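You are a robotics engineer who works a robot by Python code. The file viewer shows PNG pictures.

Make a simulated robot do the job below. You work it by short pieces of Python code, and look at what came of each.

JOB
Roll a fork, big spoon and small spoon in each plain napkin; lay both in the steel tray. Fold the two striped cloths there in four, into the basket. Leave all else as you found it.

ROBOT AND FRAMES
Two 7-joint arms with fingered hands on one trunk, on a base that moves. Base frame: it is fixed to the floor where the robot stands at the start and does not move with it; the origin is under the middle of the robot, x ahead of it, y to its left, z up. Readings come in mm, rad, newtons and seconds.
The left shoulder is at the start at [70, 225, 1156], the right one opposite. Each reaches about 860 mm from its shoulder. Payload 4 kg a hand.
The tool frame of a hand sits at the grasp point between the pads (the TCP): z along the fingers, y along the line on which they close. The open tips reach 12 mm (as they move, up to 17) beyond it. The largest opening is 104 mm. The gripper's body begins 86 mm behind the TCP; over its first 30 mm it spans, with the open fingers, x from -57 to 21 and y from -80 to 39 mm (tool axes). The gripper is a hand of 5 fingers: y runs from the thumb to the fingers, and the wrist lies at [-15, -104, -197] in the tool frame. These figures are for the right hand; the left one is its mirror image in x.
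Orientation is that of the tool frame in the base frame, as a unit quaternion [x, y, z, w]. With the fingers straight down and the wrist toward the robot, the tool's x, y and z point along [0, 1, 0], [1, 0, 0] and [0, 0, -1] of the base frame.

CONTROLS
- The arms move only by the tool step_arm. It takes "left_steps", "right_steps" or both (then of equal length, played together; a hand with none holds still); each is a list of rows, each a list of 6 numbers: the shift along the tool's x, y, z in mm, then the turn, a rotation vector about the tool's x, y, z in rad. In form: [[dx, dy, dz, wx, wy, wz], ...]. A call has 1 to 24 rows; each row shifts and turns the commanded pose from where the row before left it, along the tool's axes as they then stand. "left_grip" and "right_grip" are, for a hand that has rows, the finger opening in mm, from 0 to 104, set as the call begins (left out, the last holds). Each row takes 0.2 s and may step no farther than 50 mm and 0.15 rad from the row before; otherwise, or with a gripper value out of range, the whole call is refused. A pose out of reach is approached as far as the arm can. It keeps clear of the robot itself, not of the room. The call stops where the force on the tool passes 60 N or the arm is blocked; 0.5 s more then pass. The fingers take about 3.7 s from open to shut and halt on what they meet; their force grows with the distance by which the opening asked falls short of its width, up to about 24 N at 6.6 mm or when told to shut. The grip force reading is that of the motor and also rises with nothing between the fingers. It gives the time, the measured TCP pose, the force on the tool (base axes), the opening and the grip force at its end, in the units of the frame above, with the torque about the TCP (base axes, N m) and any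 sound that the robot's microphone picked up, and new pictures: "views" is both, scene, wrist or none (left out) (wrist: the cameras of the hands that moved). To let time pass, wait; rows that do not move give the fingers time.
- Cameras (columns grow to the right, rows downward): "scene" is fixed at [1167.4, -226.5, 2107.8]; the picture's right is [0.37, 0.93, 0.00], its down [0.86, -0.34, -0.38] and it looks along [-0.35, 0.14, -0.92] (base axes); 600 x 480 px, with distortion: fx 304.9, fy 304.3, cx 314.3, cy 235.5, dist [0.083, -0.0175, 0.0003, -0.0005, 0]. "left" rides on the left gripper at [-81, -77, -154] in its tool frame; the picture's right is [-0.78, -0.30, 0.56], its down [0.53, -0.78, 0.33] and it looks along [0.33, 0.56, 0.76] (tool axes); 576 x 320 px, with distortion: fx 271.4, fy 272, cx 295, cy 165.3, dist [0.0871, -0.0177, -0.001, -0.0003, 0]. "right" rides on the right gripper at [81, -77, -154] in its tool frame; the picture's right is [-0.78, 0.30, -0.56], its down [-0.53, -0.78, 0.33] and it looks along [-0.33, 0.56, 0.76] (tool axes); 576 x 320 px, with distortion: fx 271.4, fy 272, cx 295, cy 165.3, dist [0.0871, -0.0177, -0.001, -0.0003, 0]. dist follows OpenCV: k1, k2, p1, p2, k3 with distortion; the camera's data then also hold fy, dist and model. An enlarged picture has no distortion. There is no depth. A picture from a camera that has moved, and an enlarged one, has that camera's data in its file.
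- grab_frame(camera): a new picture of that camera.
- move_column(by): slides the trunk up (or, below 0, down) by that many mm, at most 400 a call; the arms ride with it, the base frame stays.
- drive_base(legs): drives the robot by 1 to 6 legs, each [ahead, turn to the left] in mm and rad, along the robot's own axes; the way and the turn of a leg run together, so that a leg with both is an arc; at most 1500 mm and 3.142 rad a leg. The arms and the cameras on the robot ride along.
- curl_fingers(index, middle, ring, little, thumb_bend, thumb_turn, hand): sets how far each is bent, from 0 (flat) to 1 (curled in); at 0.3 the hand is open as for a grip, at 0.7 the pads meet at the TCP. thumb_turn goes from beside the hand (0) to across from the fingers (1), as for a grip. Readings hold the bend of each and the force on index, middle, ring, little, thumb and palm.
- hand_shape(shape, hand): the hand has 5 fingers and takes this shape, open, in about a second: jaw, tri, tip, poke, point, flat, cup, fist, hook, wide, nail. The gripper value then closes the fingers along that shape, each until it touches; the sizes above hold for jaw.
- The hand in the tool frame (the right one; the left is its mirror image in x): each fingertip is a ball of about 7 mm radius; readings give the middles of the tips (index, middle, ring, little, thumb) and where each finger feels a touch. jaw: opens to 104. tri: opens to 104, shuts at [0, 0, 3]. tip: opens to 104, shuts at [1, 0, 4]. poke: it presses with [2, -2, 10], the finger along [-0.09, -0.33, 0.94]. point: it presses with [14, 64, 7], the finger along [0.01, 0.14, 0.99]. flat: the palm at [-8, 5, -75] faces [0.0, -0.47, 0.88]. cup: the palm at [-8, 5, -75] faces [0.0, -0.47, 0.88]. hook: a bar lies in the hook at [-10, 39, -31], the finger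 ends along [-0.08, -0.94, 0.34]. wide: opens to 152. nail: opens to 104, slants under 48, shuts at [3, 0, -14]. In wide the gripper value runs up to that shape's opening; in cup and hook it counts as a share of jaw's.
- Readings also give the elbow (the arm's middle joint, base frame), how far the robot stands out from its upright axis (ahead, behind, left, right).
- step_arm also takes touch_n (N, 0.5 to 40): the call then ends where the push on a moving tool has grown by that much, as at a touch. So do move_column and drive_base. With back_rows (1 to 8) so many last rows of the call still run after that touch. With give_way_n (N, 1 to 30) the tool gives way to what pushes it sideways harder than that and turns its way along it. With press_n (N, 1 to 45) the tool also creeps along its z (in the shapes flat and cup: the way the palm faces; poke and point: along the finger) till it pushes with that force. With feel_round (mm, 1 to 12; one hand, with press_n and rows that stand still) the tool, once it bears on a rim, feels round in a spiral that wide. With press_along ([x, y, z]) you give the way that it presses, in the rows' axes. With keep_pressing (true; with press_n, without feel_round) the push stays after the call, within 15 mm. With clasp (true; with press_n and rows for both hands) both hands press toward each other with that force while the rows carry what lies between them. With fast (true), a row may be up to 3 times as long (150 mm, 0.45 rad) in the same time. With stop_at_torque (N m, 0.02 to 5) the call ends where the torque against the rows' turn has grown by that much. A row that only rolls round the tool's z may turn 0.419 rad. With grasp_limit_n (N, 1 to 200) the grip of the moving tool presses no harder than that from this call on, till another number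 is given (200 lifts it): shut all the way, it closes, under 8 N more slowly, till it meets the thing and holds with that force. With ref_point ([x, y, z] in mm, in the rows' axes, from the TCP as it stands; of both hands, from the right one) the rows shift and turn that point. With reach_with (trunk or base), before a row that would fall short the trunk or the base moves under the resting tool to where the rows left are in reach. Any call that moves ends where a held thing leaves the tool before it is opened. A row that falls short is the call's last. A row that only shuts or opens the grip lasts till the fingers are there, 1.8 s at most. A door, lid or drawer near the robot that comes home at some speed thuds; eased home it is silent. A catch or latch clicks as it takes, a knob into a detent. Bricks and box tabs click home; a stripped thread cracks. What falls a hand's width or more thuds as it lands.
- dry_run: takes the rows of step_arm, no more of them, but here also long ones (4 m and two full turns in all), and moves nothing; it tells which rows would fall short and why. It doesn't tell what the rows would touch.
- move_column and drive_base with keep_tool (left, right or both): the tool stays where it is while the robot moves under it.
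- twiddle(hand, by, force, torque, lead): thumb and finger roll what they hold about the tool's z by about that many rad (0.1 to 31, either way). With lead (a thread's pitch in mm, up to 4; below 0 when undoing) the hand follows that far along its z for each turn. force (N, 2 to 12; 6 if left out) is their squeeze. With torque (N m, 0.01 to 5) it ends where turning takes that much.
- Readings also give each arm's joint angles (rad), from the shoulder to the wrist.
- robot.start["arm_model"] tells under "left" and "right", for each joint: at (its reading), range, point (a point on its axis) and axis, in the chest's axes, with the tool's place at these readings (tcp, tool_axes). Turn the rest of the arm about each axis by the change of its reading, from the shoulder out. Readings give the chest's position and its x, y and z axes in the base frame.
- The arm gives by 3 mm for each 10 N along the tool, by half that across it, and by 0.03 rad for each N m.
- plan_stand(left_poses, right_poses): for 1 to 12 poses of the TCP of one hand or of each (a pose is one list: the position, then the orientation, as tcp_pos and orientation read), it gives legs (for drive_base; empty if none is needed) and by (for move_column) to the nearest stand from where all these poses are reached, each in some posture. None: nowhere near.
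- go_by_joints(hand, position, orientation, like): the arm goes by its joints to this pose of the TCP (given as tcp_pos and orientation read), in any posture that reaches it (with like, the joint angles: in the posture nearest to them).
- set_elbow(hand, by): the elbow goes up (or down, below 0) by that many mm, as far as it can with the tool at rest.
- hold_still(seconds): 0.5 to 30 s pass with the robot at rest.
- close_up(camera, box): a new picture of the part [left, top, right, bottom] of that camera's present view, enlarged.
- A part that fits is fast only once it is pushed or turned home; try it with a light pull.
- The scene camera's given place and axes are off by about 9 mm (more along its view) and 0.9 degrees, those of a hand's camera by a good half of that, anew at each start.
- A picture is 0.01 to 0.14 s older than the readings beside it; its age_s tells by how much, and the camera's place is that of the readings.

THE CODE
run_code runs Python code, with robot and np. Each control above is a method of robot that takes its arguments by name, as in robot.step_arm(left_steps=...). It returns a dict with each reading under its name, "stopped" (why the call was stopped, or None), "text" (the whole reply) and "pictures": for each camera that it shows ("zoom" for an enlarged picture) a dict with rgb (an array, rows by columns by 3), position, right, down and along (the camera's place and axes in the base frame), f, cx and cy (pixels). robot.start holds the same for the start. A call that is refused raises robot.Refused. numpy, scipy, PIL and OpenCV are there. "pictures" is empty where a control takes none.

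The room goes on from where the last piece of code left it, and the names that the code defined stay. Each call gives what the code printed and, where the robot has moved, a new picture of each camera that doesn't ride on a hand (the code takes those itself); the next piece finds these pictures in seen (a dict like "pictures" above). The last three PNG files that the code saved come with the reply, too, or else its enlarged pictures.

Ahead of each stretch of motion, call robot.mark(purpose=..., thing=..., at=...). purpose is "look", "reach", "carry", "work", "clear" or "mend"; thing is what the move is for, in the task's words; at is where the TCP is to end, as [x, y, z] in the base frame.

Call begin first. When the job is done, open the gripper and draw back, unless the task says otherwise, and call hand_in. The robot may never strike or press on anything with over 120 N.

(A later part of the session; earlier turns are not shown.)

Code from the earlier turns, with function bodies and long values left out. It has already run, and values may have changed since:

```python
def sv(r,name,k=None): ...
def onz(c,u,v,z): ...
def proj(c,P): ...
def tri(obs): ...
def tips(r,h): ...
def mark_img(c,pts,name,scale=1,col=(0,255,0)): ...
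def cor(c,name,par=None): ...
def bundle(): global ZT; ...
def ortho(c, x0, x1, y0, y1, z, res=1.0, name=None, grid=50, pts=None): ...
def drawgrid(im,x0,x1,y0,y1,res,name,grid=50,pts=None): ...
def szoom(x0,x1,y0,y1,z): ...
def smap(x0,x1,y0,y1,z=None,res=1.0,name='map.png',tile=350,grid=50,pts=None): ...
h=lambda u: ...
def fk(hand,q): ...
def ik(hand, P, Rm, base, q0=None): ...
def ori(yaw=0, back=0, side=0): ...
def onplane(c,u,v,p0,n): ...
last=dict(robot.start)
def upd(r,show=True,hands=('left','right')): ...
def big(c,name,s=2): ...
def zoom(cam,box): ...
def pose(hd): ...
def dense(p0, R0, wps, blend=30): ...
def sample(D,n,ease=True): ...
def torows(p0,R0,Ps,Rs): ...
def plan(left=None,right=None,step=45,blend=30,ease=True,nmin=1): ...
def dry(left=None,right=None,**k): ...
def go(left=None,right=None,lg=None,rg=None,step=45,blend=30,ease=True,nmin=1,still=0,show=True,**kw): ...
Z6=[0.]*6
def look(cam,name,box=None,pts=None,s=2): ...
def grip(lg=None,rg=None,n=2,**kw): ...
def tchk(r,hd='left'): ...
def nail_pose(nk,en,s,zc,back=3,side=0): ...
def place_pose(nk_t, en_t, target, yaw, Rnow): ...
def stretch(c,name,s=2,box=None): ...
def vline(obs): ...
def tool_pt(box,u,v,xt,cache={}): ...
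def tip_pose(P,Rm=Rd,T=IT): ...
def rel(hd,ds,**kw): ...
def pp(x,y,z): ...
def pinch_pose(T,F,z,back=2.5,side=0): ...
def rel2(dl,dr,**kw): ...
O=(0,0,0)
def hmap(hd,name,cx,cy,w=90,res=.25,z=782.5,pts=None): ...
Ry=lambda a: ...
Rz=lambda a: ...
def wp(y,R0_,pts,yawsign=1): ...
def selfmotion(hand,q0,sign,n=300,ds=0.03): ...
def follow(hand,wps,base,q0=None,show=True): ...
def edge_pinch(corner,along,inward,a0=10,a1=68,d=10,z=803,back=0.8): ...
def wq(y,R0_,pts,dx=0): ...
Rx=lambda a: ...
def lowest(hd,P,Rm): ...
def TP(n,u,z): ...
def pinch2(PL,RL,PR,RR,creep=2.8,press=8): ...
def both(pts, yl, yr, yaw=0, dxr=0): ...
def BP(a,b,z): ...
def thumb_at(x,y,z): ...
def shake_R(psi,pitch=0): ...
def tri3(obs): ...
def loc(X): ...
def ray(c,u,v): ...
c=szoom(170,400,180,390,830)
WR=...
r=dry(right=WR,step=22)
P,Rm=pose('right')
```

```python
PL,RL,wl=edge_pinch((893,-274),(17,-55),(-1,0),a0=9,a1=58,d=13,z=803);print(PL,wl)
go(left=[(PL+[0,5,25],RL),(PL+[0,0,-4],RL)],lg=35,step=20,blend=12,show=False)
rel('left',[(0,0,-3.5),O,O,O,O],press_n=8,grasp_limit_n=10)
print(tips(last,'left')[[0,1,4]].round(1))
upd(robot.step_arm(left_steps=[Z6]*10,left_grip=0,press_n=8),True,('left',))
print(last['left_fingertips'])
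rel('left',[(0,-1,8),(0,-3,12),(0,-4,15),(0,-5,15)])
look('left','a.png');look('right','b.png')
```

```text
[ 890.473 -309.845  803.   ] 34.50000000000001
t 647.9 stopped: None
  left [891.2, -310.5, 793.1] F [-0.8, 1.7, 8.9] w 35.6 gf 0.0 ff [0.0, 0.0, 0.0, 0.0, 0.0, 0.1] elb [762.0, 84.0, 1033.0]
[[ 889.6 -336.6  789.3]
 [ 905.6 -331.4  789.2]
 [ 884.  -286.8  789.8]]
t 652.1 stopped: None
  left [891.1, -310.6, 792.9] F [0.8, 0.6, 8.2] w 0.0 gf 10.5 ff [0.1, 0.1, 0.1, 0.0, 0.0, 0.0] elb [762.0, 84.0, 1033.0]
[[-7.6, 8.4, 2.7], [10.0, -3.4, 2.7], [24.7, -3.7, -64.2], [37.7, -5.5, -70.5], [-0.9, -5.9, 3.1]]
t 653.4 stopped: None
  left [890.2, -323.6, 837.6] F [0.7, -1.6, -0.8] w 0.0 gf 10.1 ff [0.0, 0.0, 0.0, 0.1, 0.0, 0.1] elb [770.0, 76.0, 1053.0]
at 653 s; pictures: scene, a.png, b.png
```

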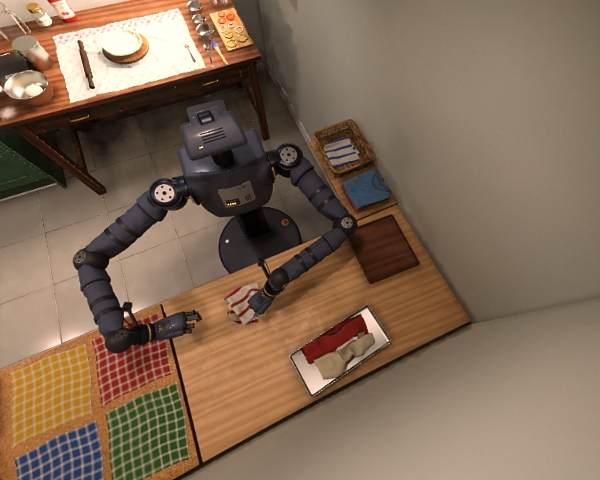

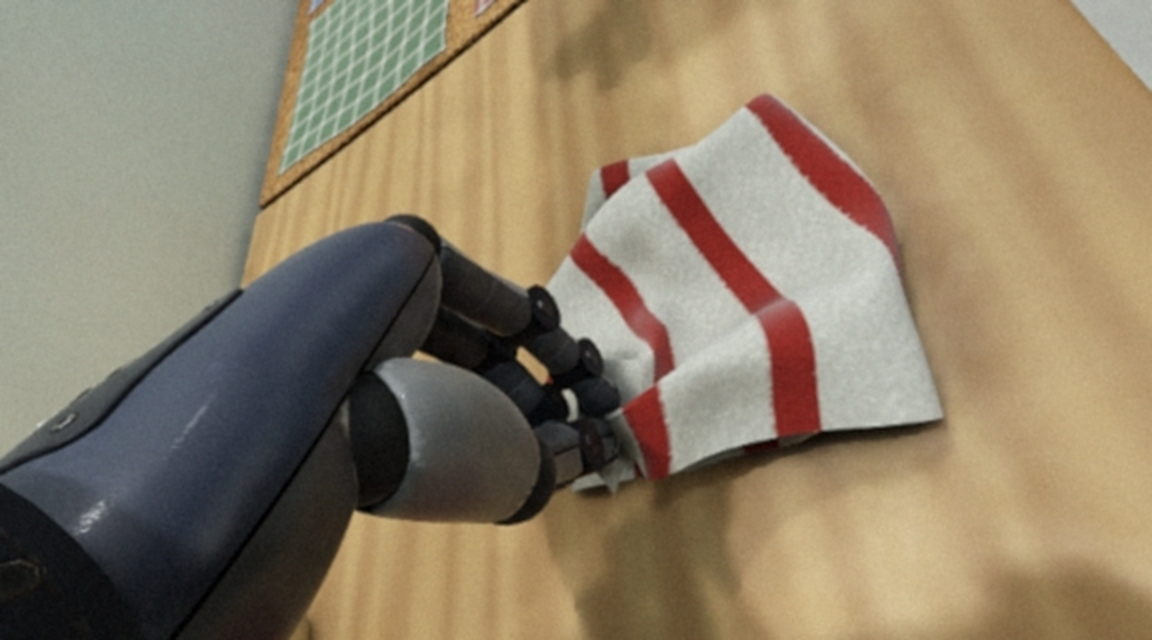

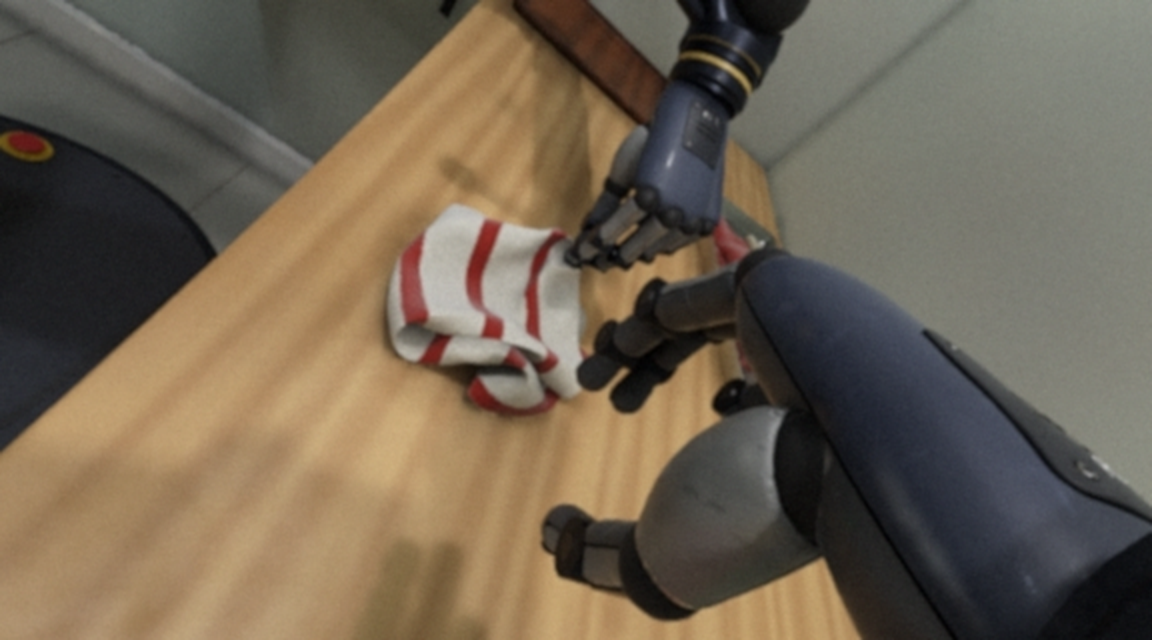

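```python
WL=[(np.array([885,-345,930.]),Ry(-12)@ori(-80,.8)),(np.array([890,-355,1060.]),Ry(-30)@ori(-88,.8)),(np.array([900,-350,1205.]),Ry(-42)@ori(-90,.8))]
r=dry(left=WL,step=25)
go(left=WL,step=25,still=2)
look('left','a.png');look('right','b.png')
c=szoom(780,1020,-500,-200,1000);big(c,'c.png',2)
```

```text
17 rows; every row is in reach
left fingertips at the last pose, as now bent (base frame): [[896.0, -358.0, 1196.0], [910.0, -347.0, 1210.0], [876.0, -345.0, 1270.0], [881.0, -343.0, 1282.0], [902.0, -345.0, 1202.0]]
t 657.3 stopped: None
  left [900.6, -349.9, 1204.9] F [0.6, -4.3, -2.7] w 0.0 gf 10.2 ff [0.0, 0.0, 0.1, 0.0, 0.0, 0.1] elb [755.0, 48.0, 1253.0]
at 659 s; pictures: scene, a.png, b.png, c.png
```

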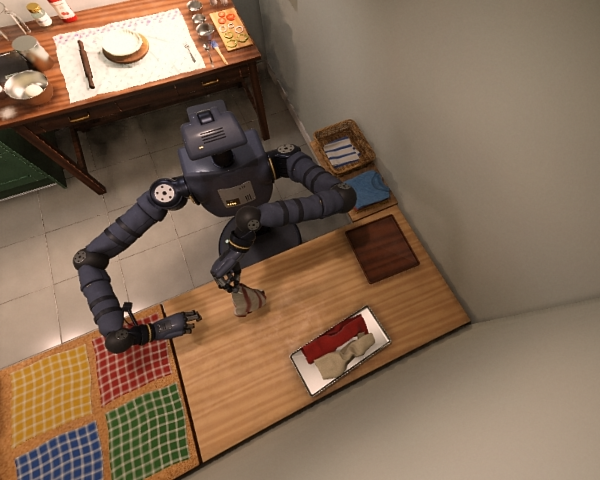

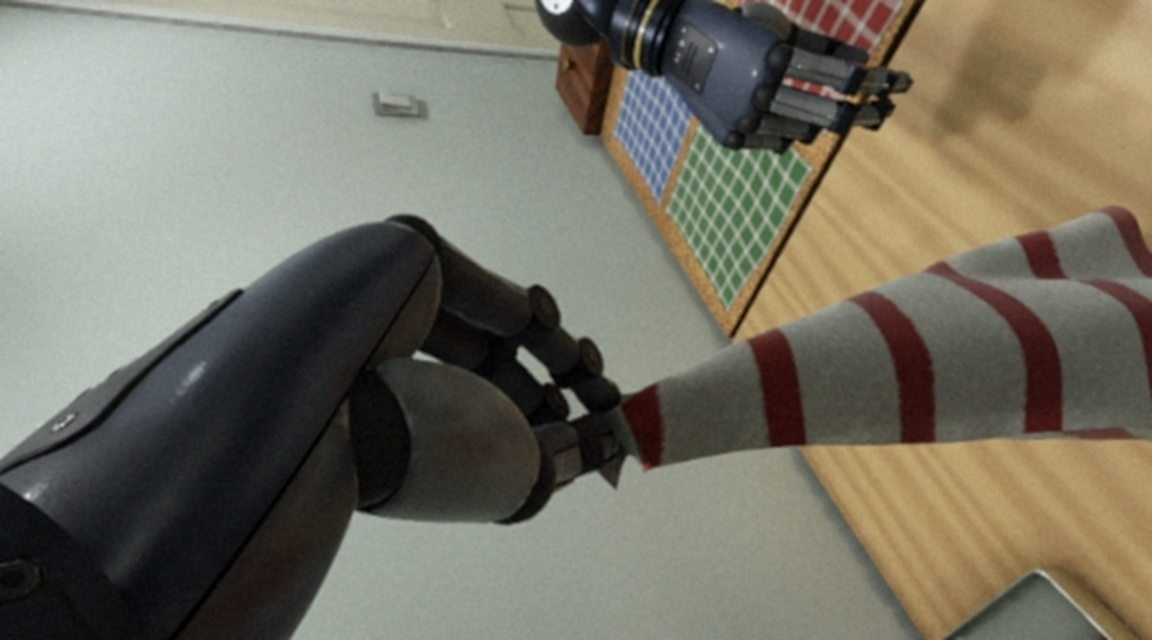

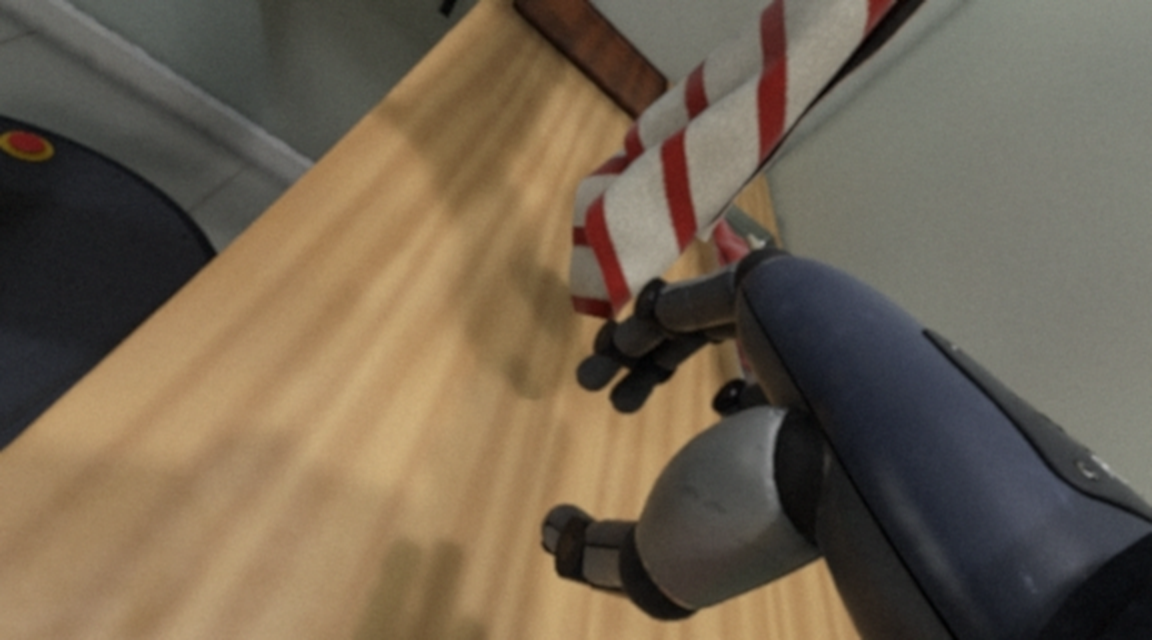

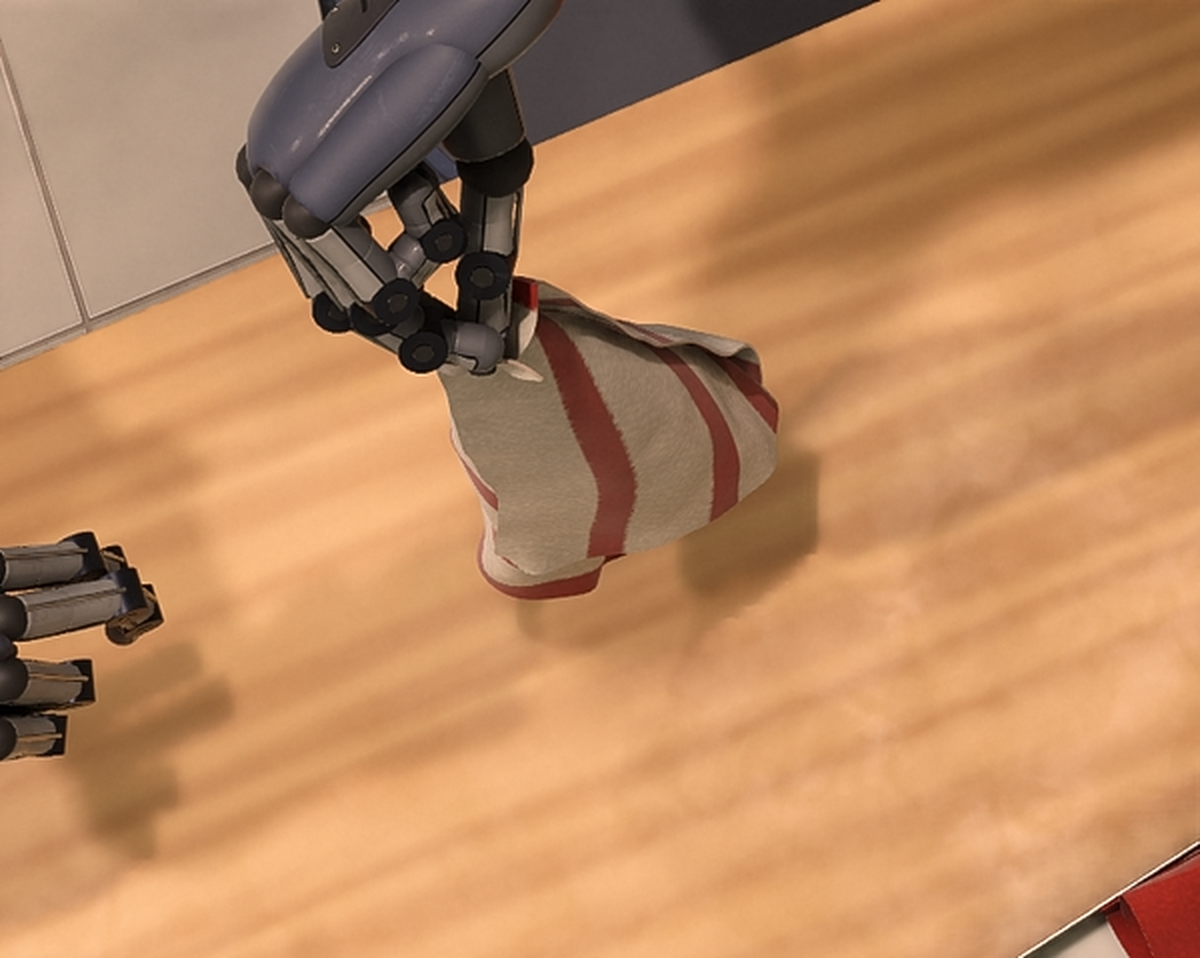

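```python
cR=cor(look('right','a.png',box=[260,0,480,175]),'right')
c=szoom(850,980,-420,-270,930);big(c,'c.png',2);cS=cor(c,'scene')
cL=cor(look('left','b.png',box=[290,60,576,260]),'left')
```

```text
at 659 s; pictures: a.png, c.png, b.png
```

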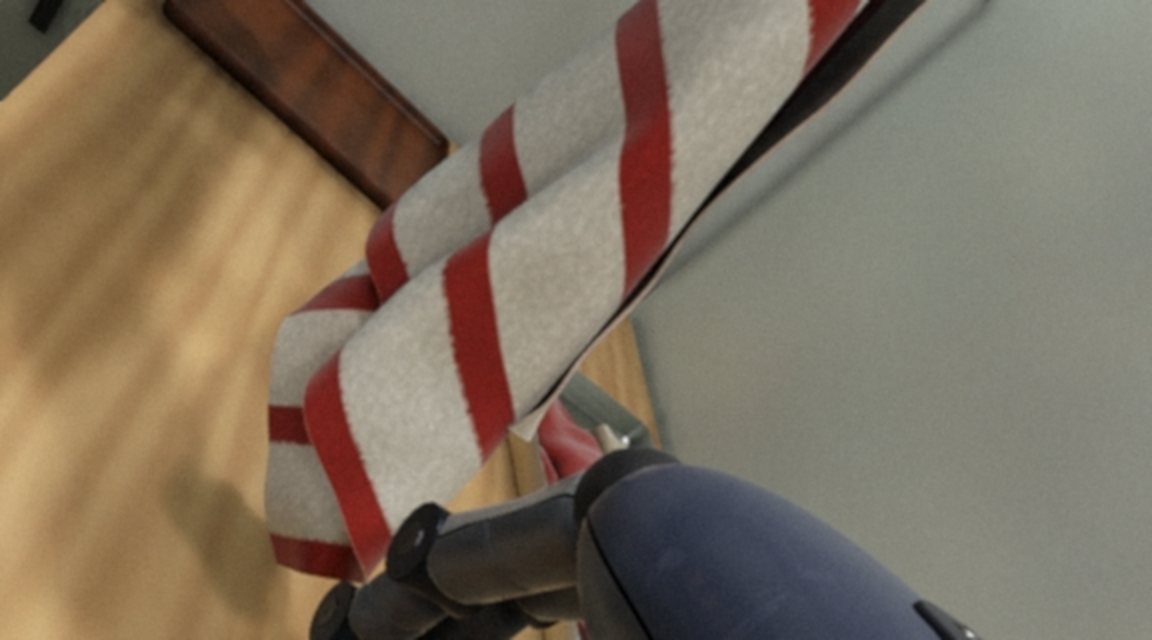

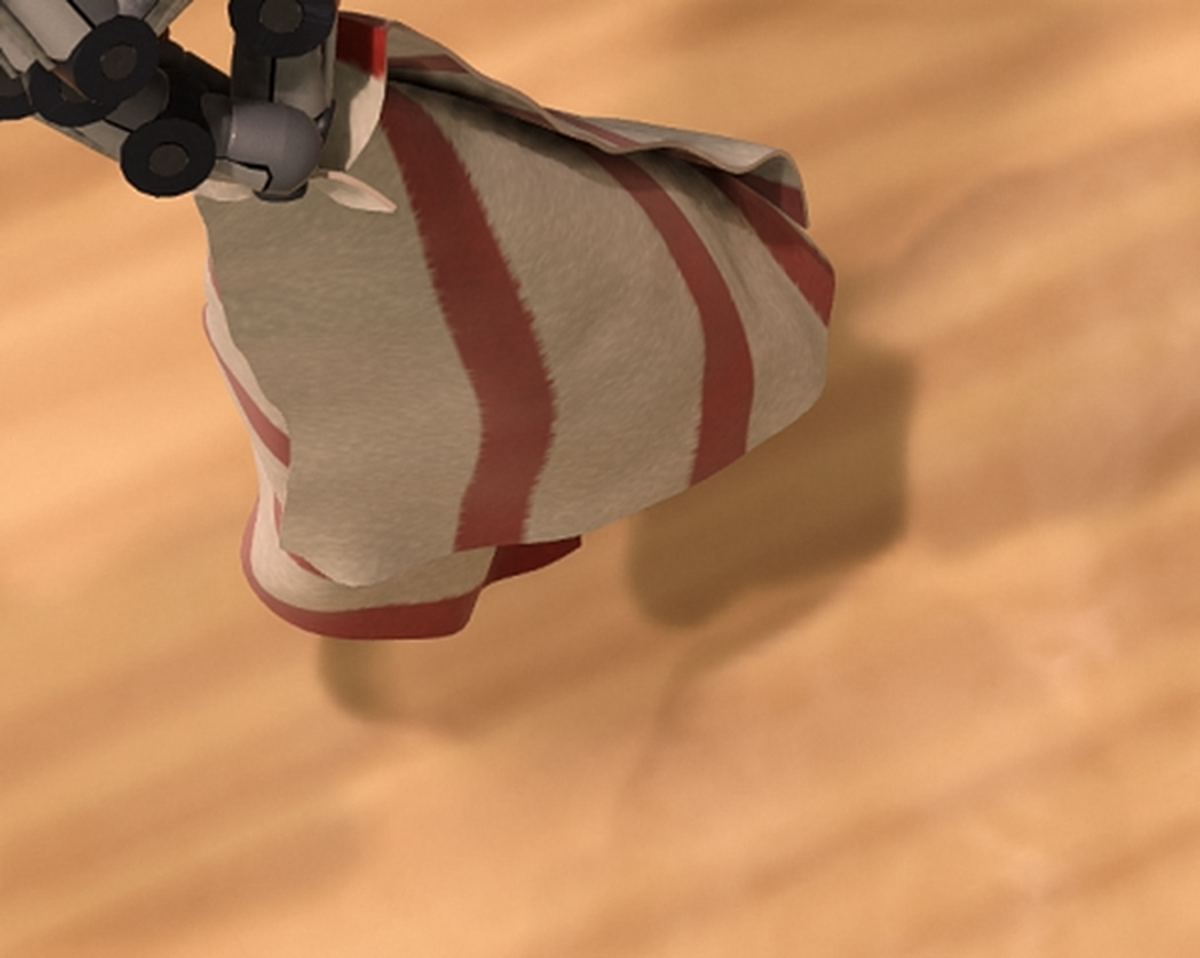

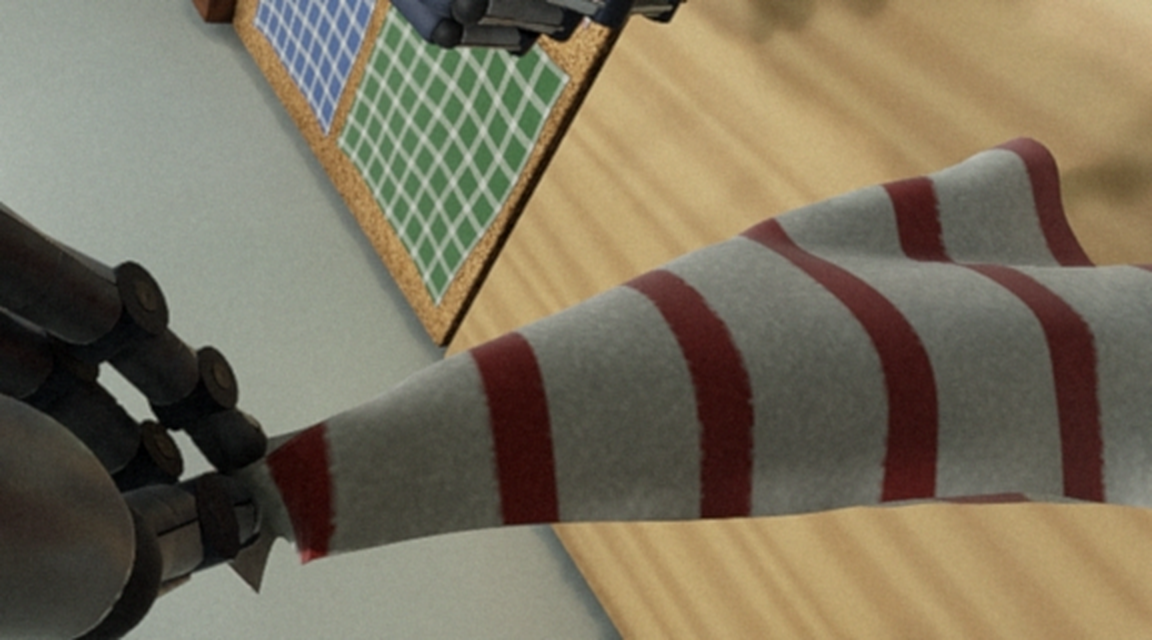

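```python
Rl=Ry(-42)@ori(-90,.8)
WL=[(np.array([1045,-420,1215.]),Rl),(np.array([1030,-425,1170.]),Rl),(np.array([930,-415,1070.]),Rl),(np.array([780,-400,925.]),Rl)]
r=dry(left=WL,step=25)
if 'every row' in r['text']:
    go(left=WL,step=25,blend=25)
    smap(760,1160,-560,-230,786,0.38,'c.png')
    look('left','a.png');look('right','b.png')
```

```text
25 rows; every row is in reach
left fingertips at the last pose, as now bent (base frame): [[777.0, -407.0, 916.0], [790.0, -395.0, 929.0], [756.0, -394.0, 990.0], [761.0, -392.0, 1002.0], [782.0, -394.0, 922.0]]
t 665.1 stopped: None
  left [780.0, -398.6, 925.3] F [-0.6, -4.4, -1.3] w 0.0 gf 10.5 ff [0.0, 0.0, 0.0, 0.1, 0.0, 0.0] elb [797.0, -15.0, 1112.0]
at 665 s; pictures: scene, c.png, a.png, b.png
```

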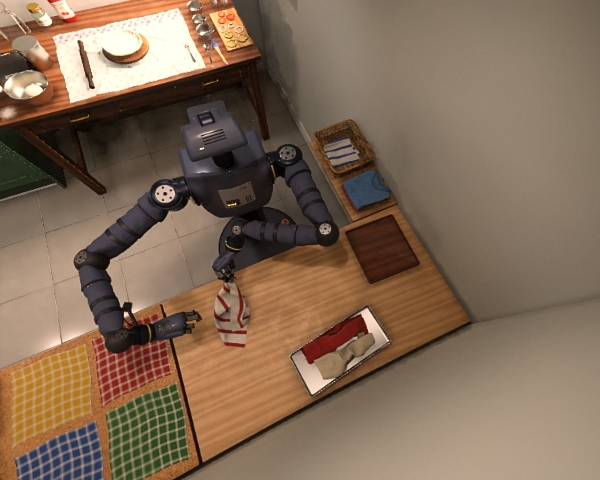

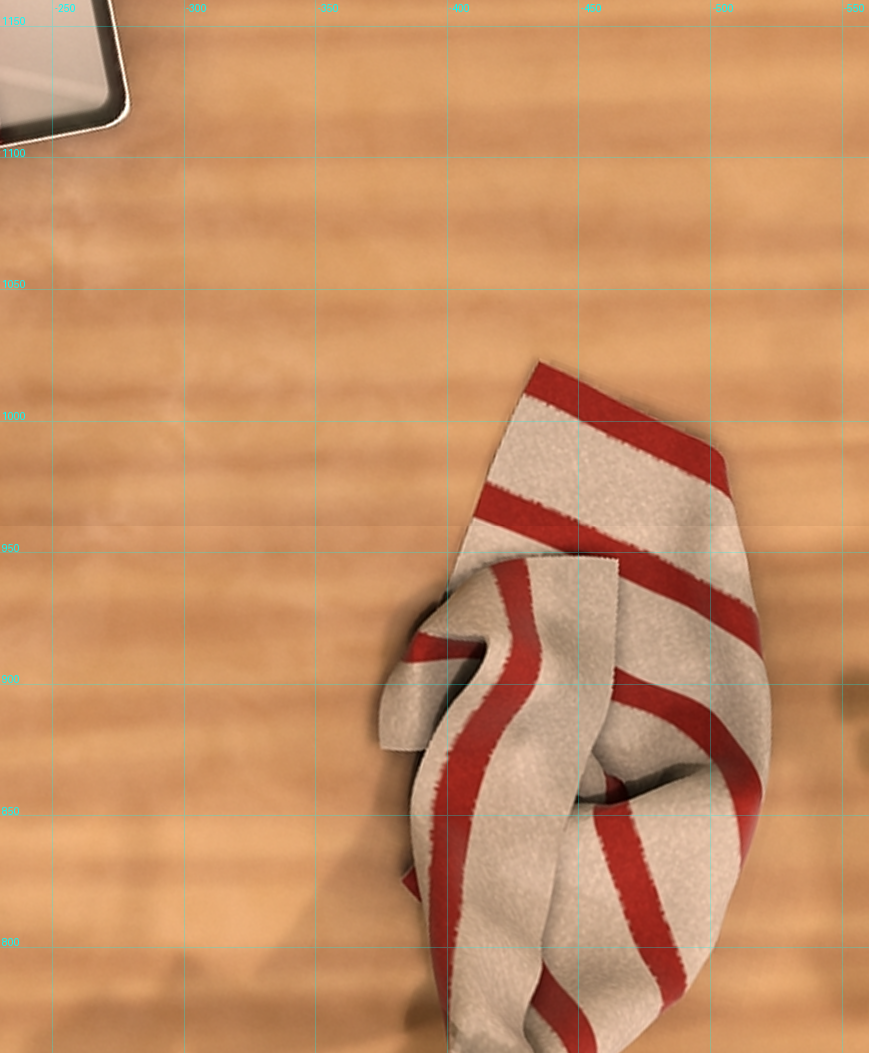

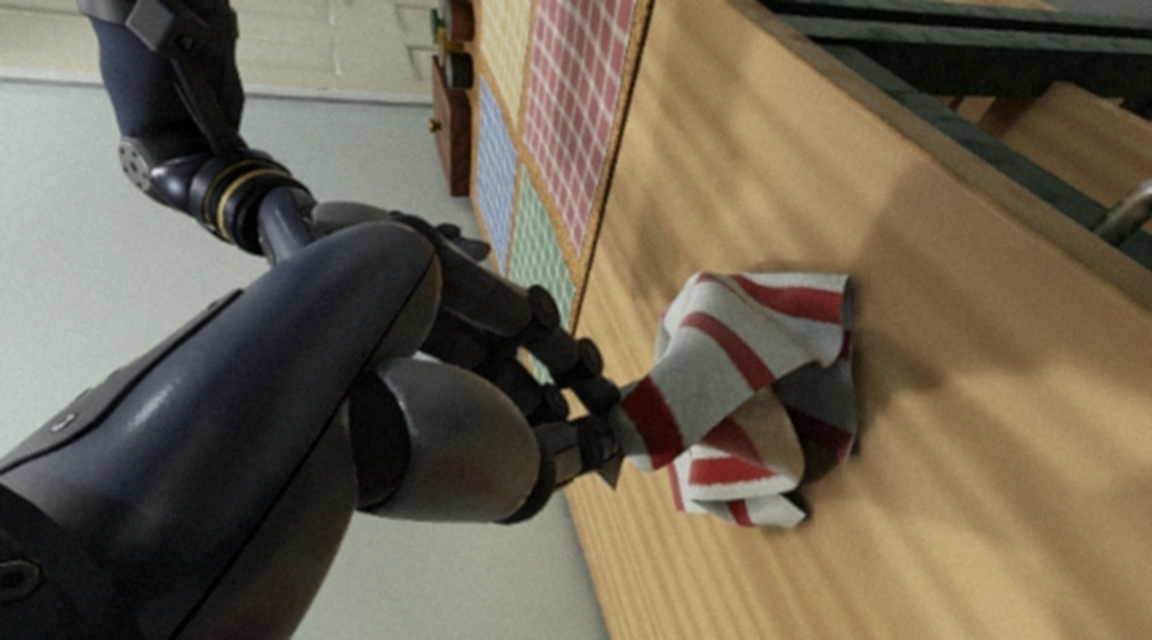

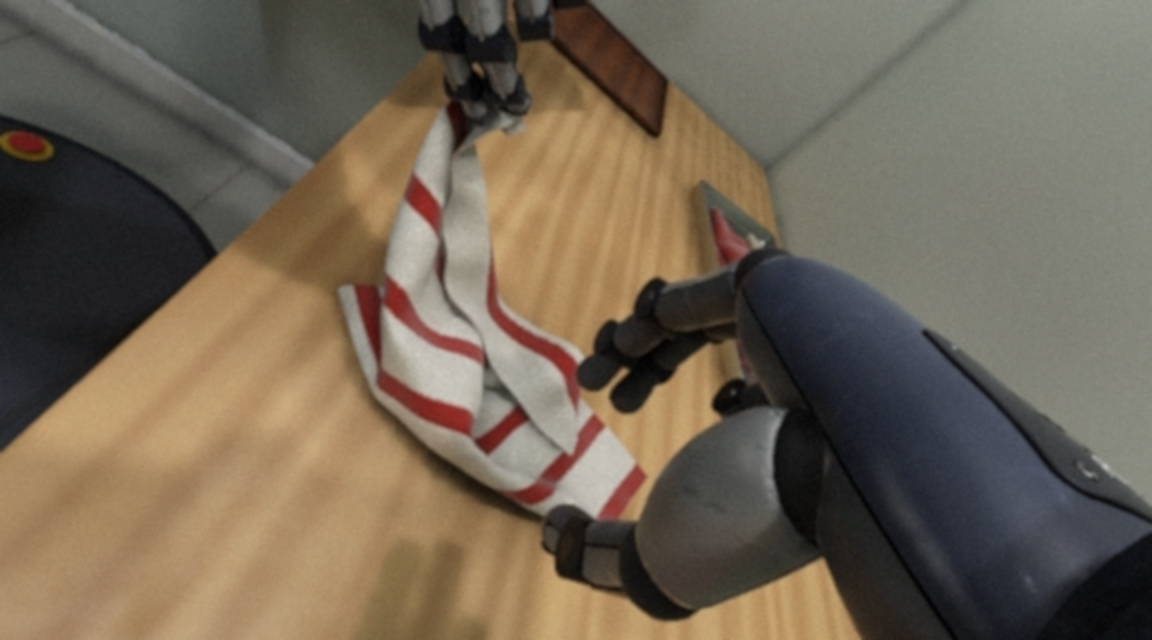

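```python
cR=cor(look('right','a.png',box=[220,150,340,270]),'right')
c=szoom(870,1000,-520,-390,790);big(c,'c.png',2);cS=cor(c,'scene')
```

```text
at 665 s; pictures: a.png, c.png
```

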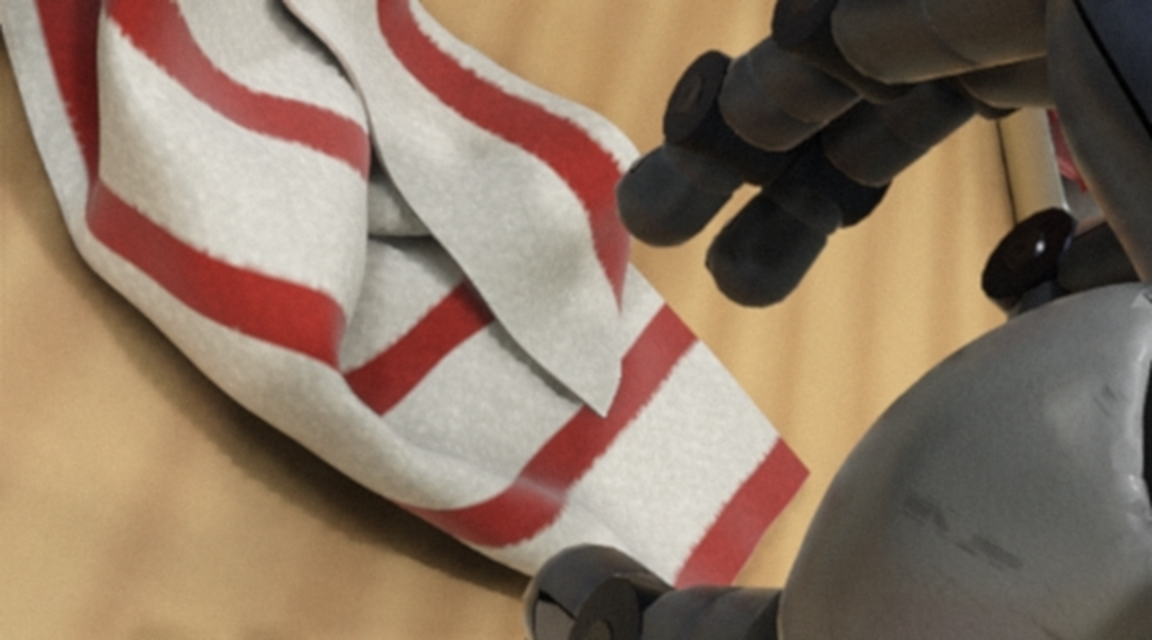

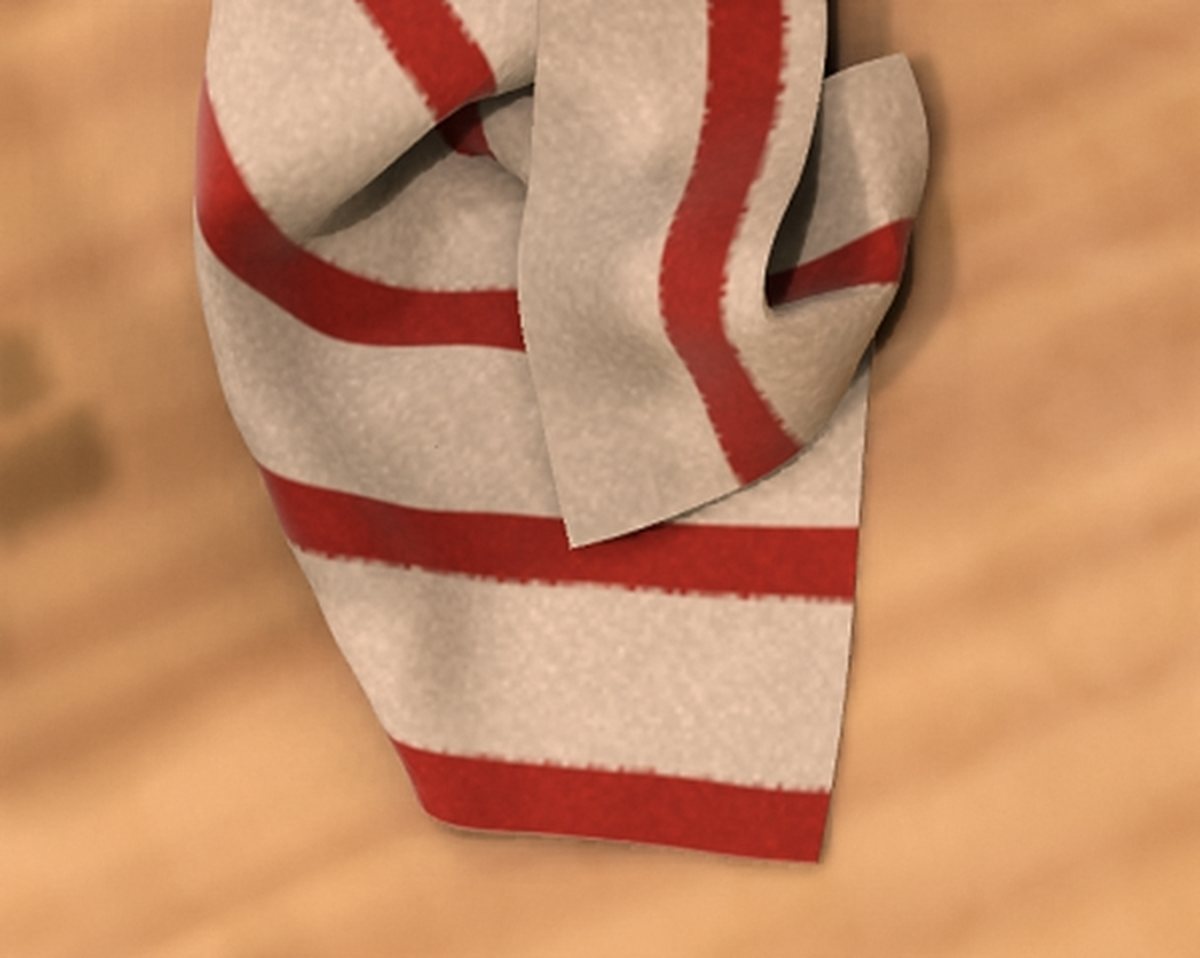

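```python
for nm,o in dict(C3=[(cR,(605,416)),(cS,(571,548))],s6e=[(cR,(620,312)),(cS,(741,486))],C4=[(cR,(810,472)),(cS,(821,862))],Bs=[(cR,(665,305)),(cS,(858,527))]).items():
    X,e=tri3(o);print(nm,X.round(1),e)
# E2 edge profile: intersect scene rays along the edge with the right camera's edge polyline
edgeR=np.array([(605,416),(540,365),(495,318),(468,278),(430,232),(385,170),(365,110),(340,60),(285,0)])/2
def closest(p,d,q,e):
    A=np.array([[d@d,-d@e],[-d@e,e@e]]);b_=np.array([(q-p)@d,-(q-p)@e]);s,t=np.linalg.solve(A,b_);return p+s*d,np.linalg.norm(p+s*d-q-t*e)
dense_=np.concatenate([np.linspace(edgeR[i],edgeR[i+1],30) for i in range(len(edgeR)-1)])
for uv in [(556,480),(540,410),(524,345),(519,270),(528,185),(535,90),(538,10)]:
    p,d=ray(cS,uv[0]/2,uv[1]/2);best=min((closest(p,d,*ray(cR,*u)) for u in dense_),key=lambda x:x[1]);print(uv,best[0].round(1),round(best[1],1))
```

```text
C3 [ 948.9 -464.3  789.2] [0.6, 0.6]
s6e [ 948.1 -429.   786.2] [0.2, 0.2]
C4 [1023.4 -435.   781.3] [0.8, 0.8]
Bs [ 964.3 -410.6  780.2] [1.0, 1.0]
(556, 480) [ 934.6 -463.2  789.8] 0.3
(540, 410) [ 920.5 -462.3  791.8] 0.0
(524, 345) [ 907.7 -461.3  795.5] 0.1
(519, 270) [ 893.7 -457.8  799.2] 0.1
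(528, 185) [ 878.1 -451.5  800.3] 0.3
(535, 90) [ 861.2 -444.4  805.3] 0.1
(538, 10) [ 847.3 -438.5  812. ] 0.1
at 665 s; pictures: none, as the robot has not moved
```

```python
PR,RR,wr=pinch_pose((926,-456),(924,-414),812,0.8);print(PR,wr)
robot.mark(purpose="mend",thing="red striped cloth, take the next corner to spread it",at=[float(v) for v in PR])
WR=[(np.array([915,-480,880.]),ori(92,5)),(PR+[0,-3,25],RR),(PR,RR)]
r=dry(right=WR,step=25)
go(right=WR,rg=28,step=25,blend=15)
hmap('right','a.png',920,-435,w=60,res=.2,z=790)
look('right','b.png')
```

```text
[ 925. -435.  812.] 27.54759208325728
10 rows; every row is in reach
right fingertips at the last pose, as now bent (base frame): [[914.0, -408.0, 808.0], [931.0, -408.0, 808.0], [950.0, -441.0, 867.0], [961.0, -442.0, 874.0], [926.0, -464.0, 809.0]]
t 667.7 stopped: None
  right [923.8, -434.7, 812.2] F [-1.1, 0.8, -1.0] w 26.6 gf 0.0 ff [0.1, 0.0, 0.0, 0.1, 0.0, 0.1] elb [688.0, -714.0, 1018.0]
at 668 s; pictures: scene, a.png, b.png
```

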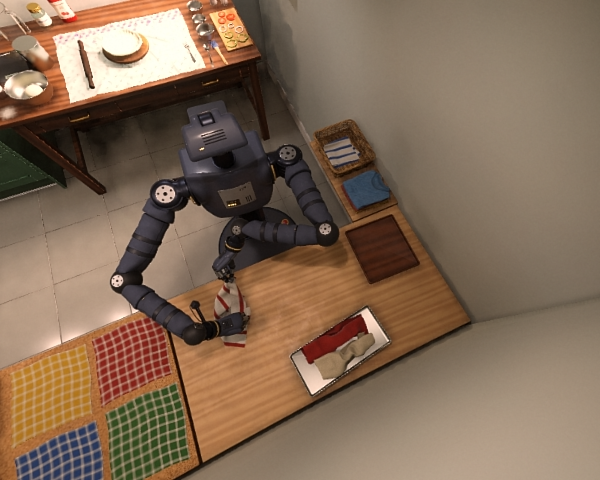

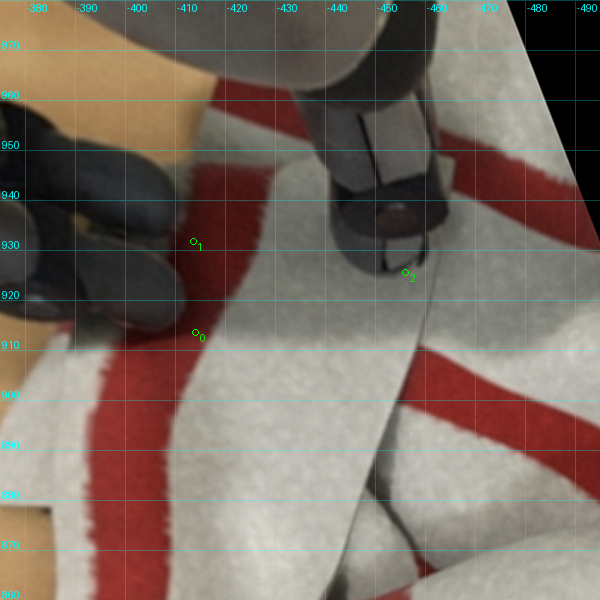

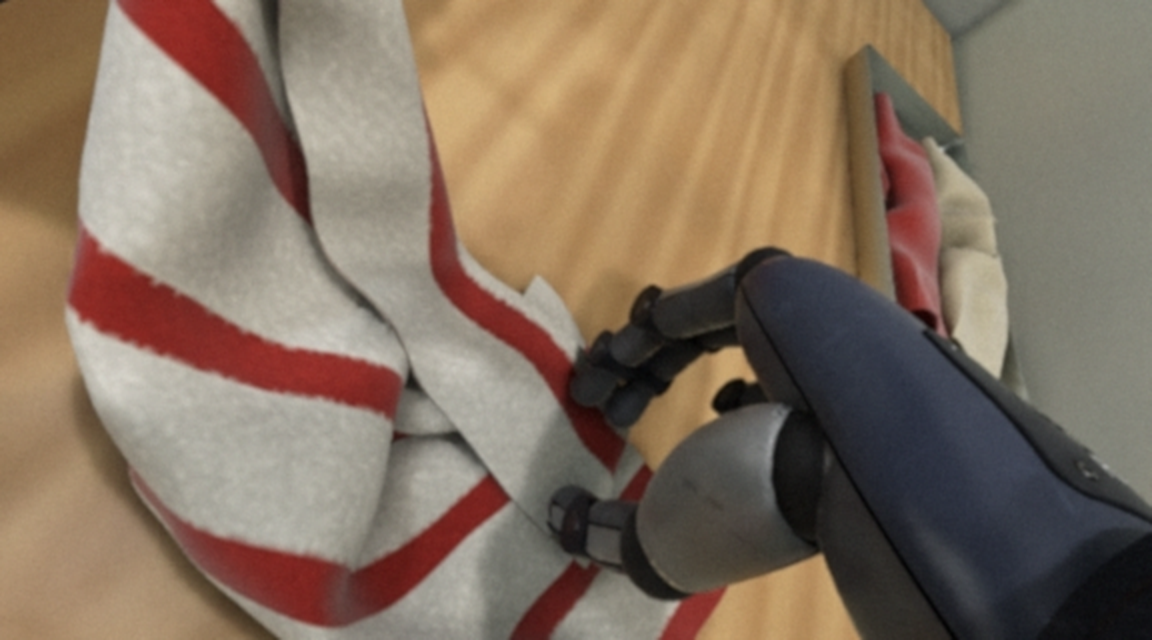

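```python
rel('right',[(0,1,-8),(0,0,-6),(0,0,-2),O,O],press_n=5,grasp_limit_n=9)
print(tips(last,'right')[[0,1,4]].round(1))
upd(robot.step_arm(right_steps=[Z6]*8,right_grip=0,press_n=5),True,('right',))
print(last['right_fingertips'])
rel('right',[(0,0,8),(-1,0,12),(-2,0,15),(-3,0,15),(-3,0,15)])
look('right','b.png');look('left','a.png')
c=szoom(800,1030,-530,-350,810);big(c,'c.png',2)
```

```text
t 669.2 stopped: None
  right [924.8, -433.5, 793.6] F [-2.3, 0.7, 5.3] w 30.8 gf 8.9 ff [0.1, 0.0, 0.0, 0.0, 0.0, 0.0] elb [687.0, -712.0, 1009.0]
[[ 914.7 -412.9  790.1]
 [ 932.8 -412.8  790.7]
 [ 926.  -454.4  790.4]]
t 671.2 stopped: None
  right [924.7, -432.5, 792.3] F [-0.5, 2.6, 4.6] w 9.0 gf 9.0 ff [0.0, 0.0, 0.2, 0.0, 0.0, 0.0] elb [687.0, -711.0, 1008.0]
[[8.4, 6.4, 1.6], [-9.2, 7.1, 1.8], [-24.4, -3.9, -65.2], [-37.1, -5.5, -69.8], [2.1, -3.4, -0.3]]
t 672.6 stopped: stopped in row 4 (right hand): the held thing left the tool; the commanded pose is now the measured one
  right [919.0, -433.9, 837.1] F [2.4, -0.8, -0.7] w 0.0 gf 6.6 ff [0.0, 0.0, 0.1, 0.0, 0.0, 0.0] elb [686.0, -719.0, 1025.0]
at 673 s; pictures: scene, b.png, a.png, c.png
```

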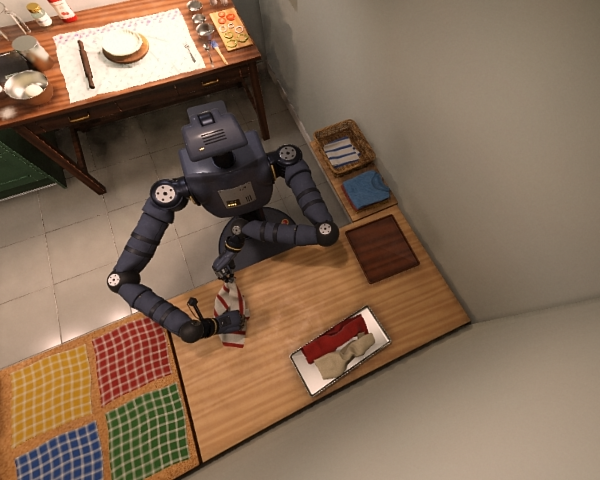

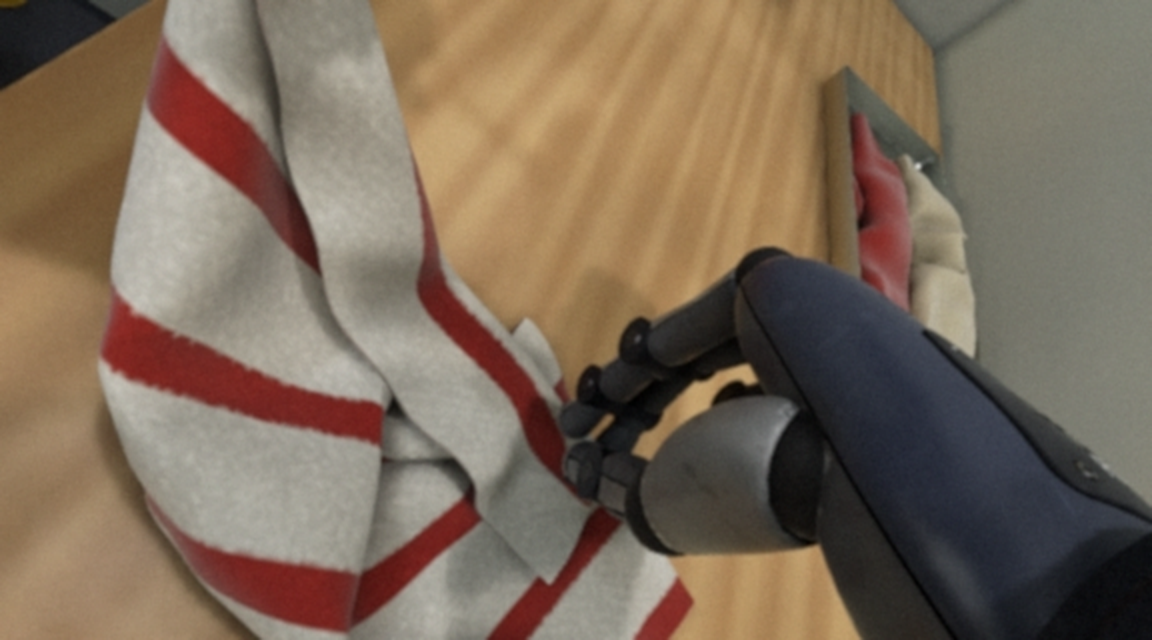

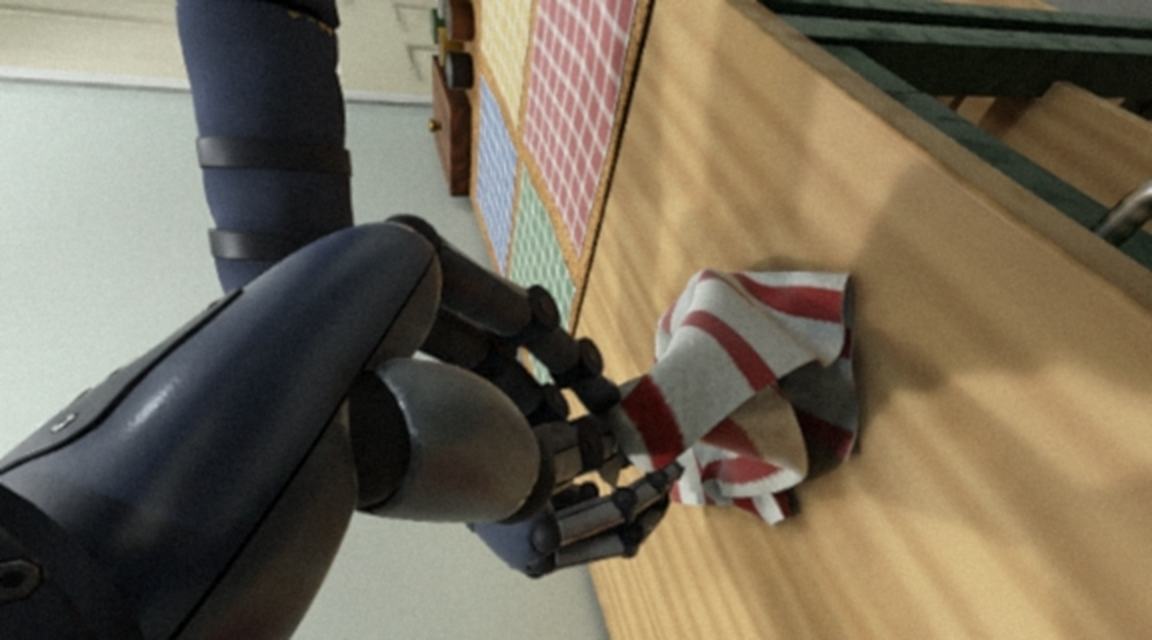

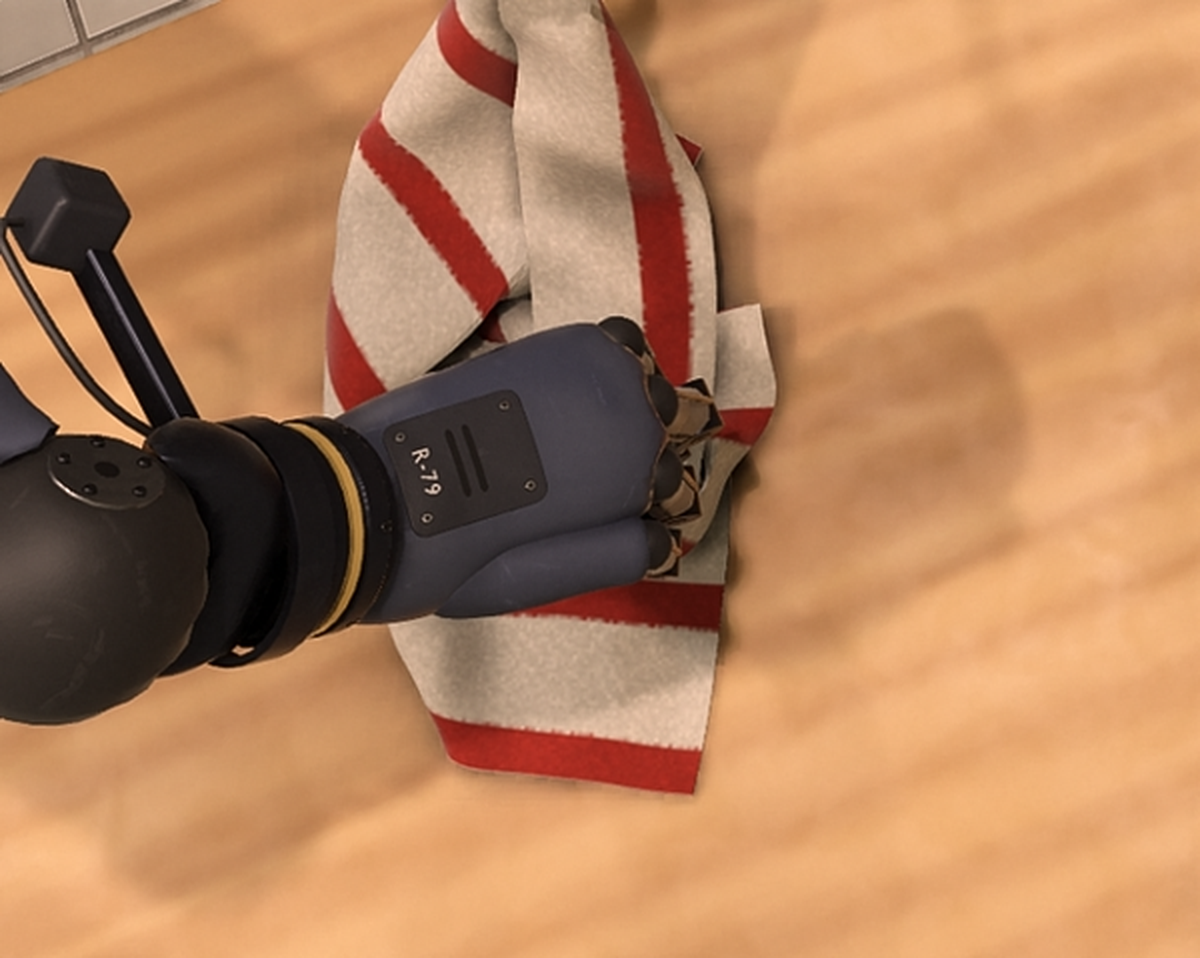

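```python
robot.mark(purpose="mend",thing="red striped cloth, turn its edge toward the right hand",at=[810,-95,850])
WL=[(np.array([765,-330,895.]),Ry(-32)@ori(-95,.8)),(np.array([785,-205,865.]),Ry(-20)@ori(-100,.8)),(np.array([810,-95,850.]),Ry(-12)@ori(-100,.8))]
WR=[(np.array([925,-440,875.]),ori(95,1)),(np.array([925,-450,900.]),ori(100,3))]
r=dry(left=WL,right=WR,step=22)
if 'every row' in r['text']:
    go(left=WL,right=WR,rg=44,step=22,blend=40)
    smap(730,1060,-500,-100,788,0.38,'c.png')
    look('left','a.png');look('right','b.png')
```

```text
17 rows; every row is in reach
left fingertips at the last pose, as now bent (base frame): [[801.0, -102.0, 844.0], [821.0, -94.0, 849.0], [822.0, -94.0, 919.0], [833.0, -94.0, 926.0], [811.0, -91.0, 847.0]]
right fingertips at the last pose, as now bent (base frame): [[915.0, -445.0, 896.0], [932.0, -443.0, 896.0], [951.0, -455.0, 955.0], [963.0, -455.0, 961.0], [926.0, -456.0, 897.0]]
t 676.4 stopped: None
  left [810.6, -94.9, 850.0] F [0.4, -1.0, -1.1] w 0.0 gf 10.2 ff [0.0, 0.0, 0.0, 0.0, 0.1, 0.1] elb [623.0, 252.0, 1119.0]
  right [925.2, -449.6, 899.7] F [-0.5, -0.2, 0.1] w 42.7 gf 0.1 ff [0.0, 0.0, 0.0, 0.1, 0.0, 0.0] elb [696.0, -716.0, 1045.0]
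at 677 s; pictures: scene, c.png, a.png, b.png
```

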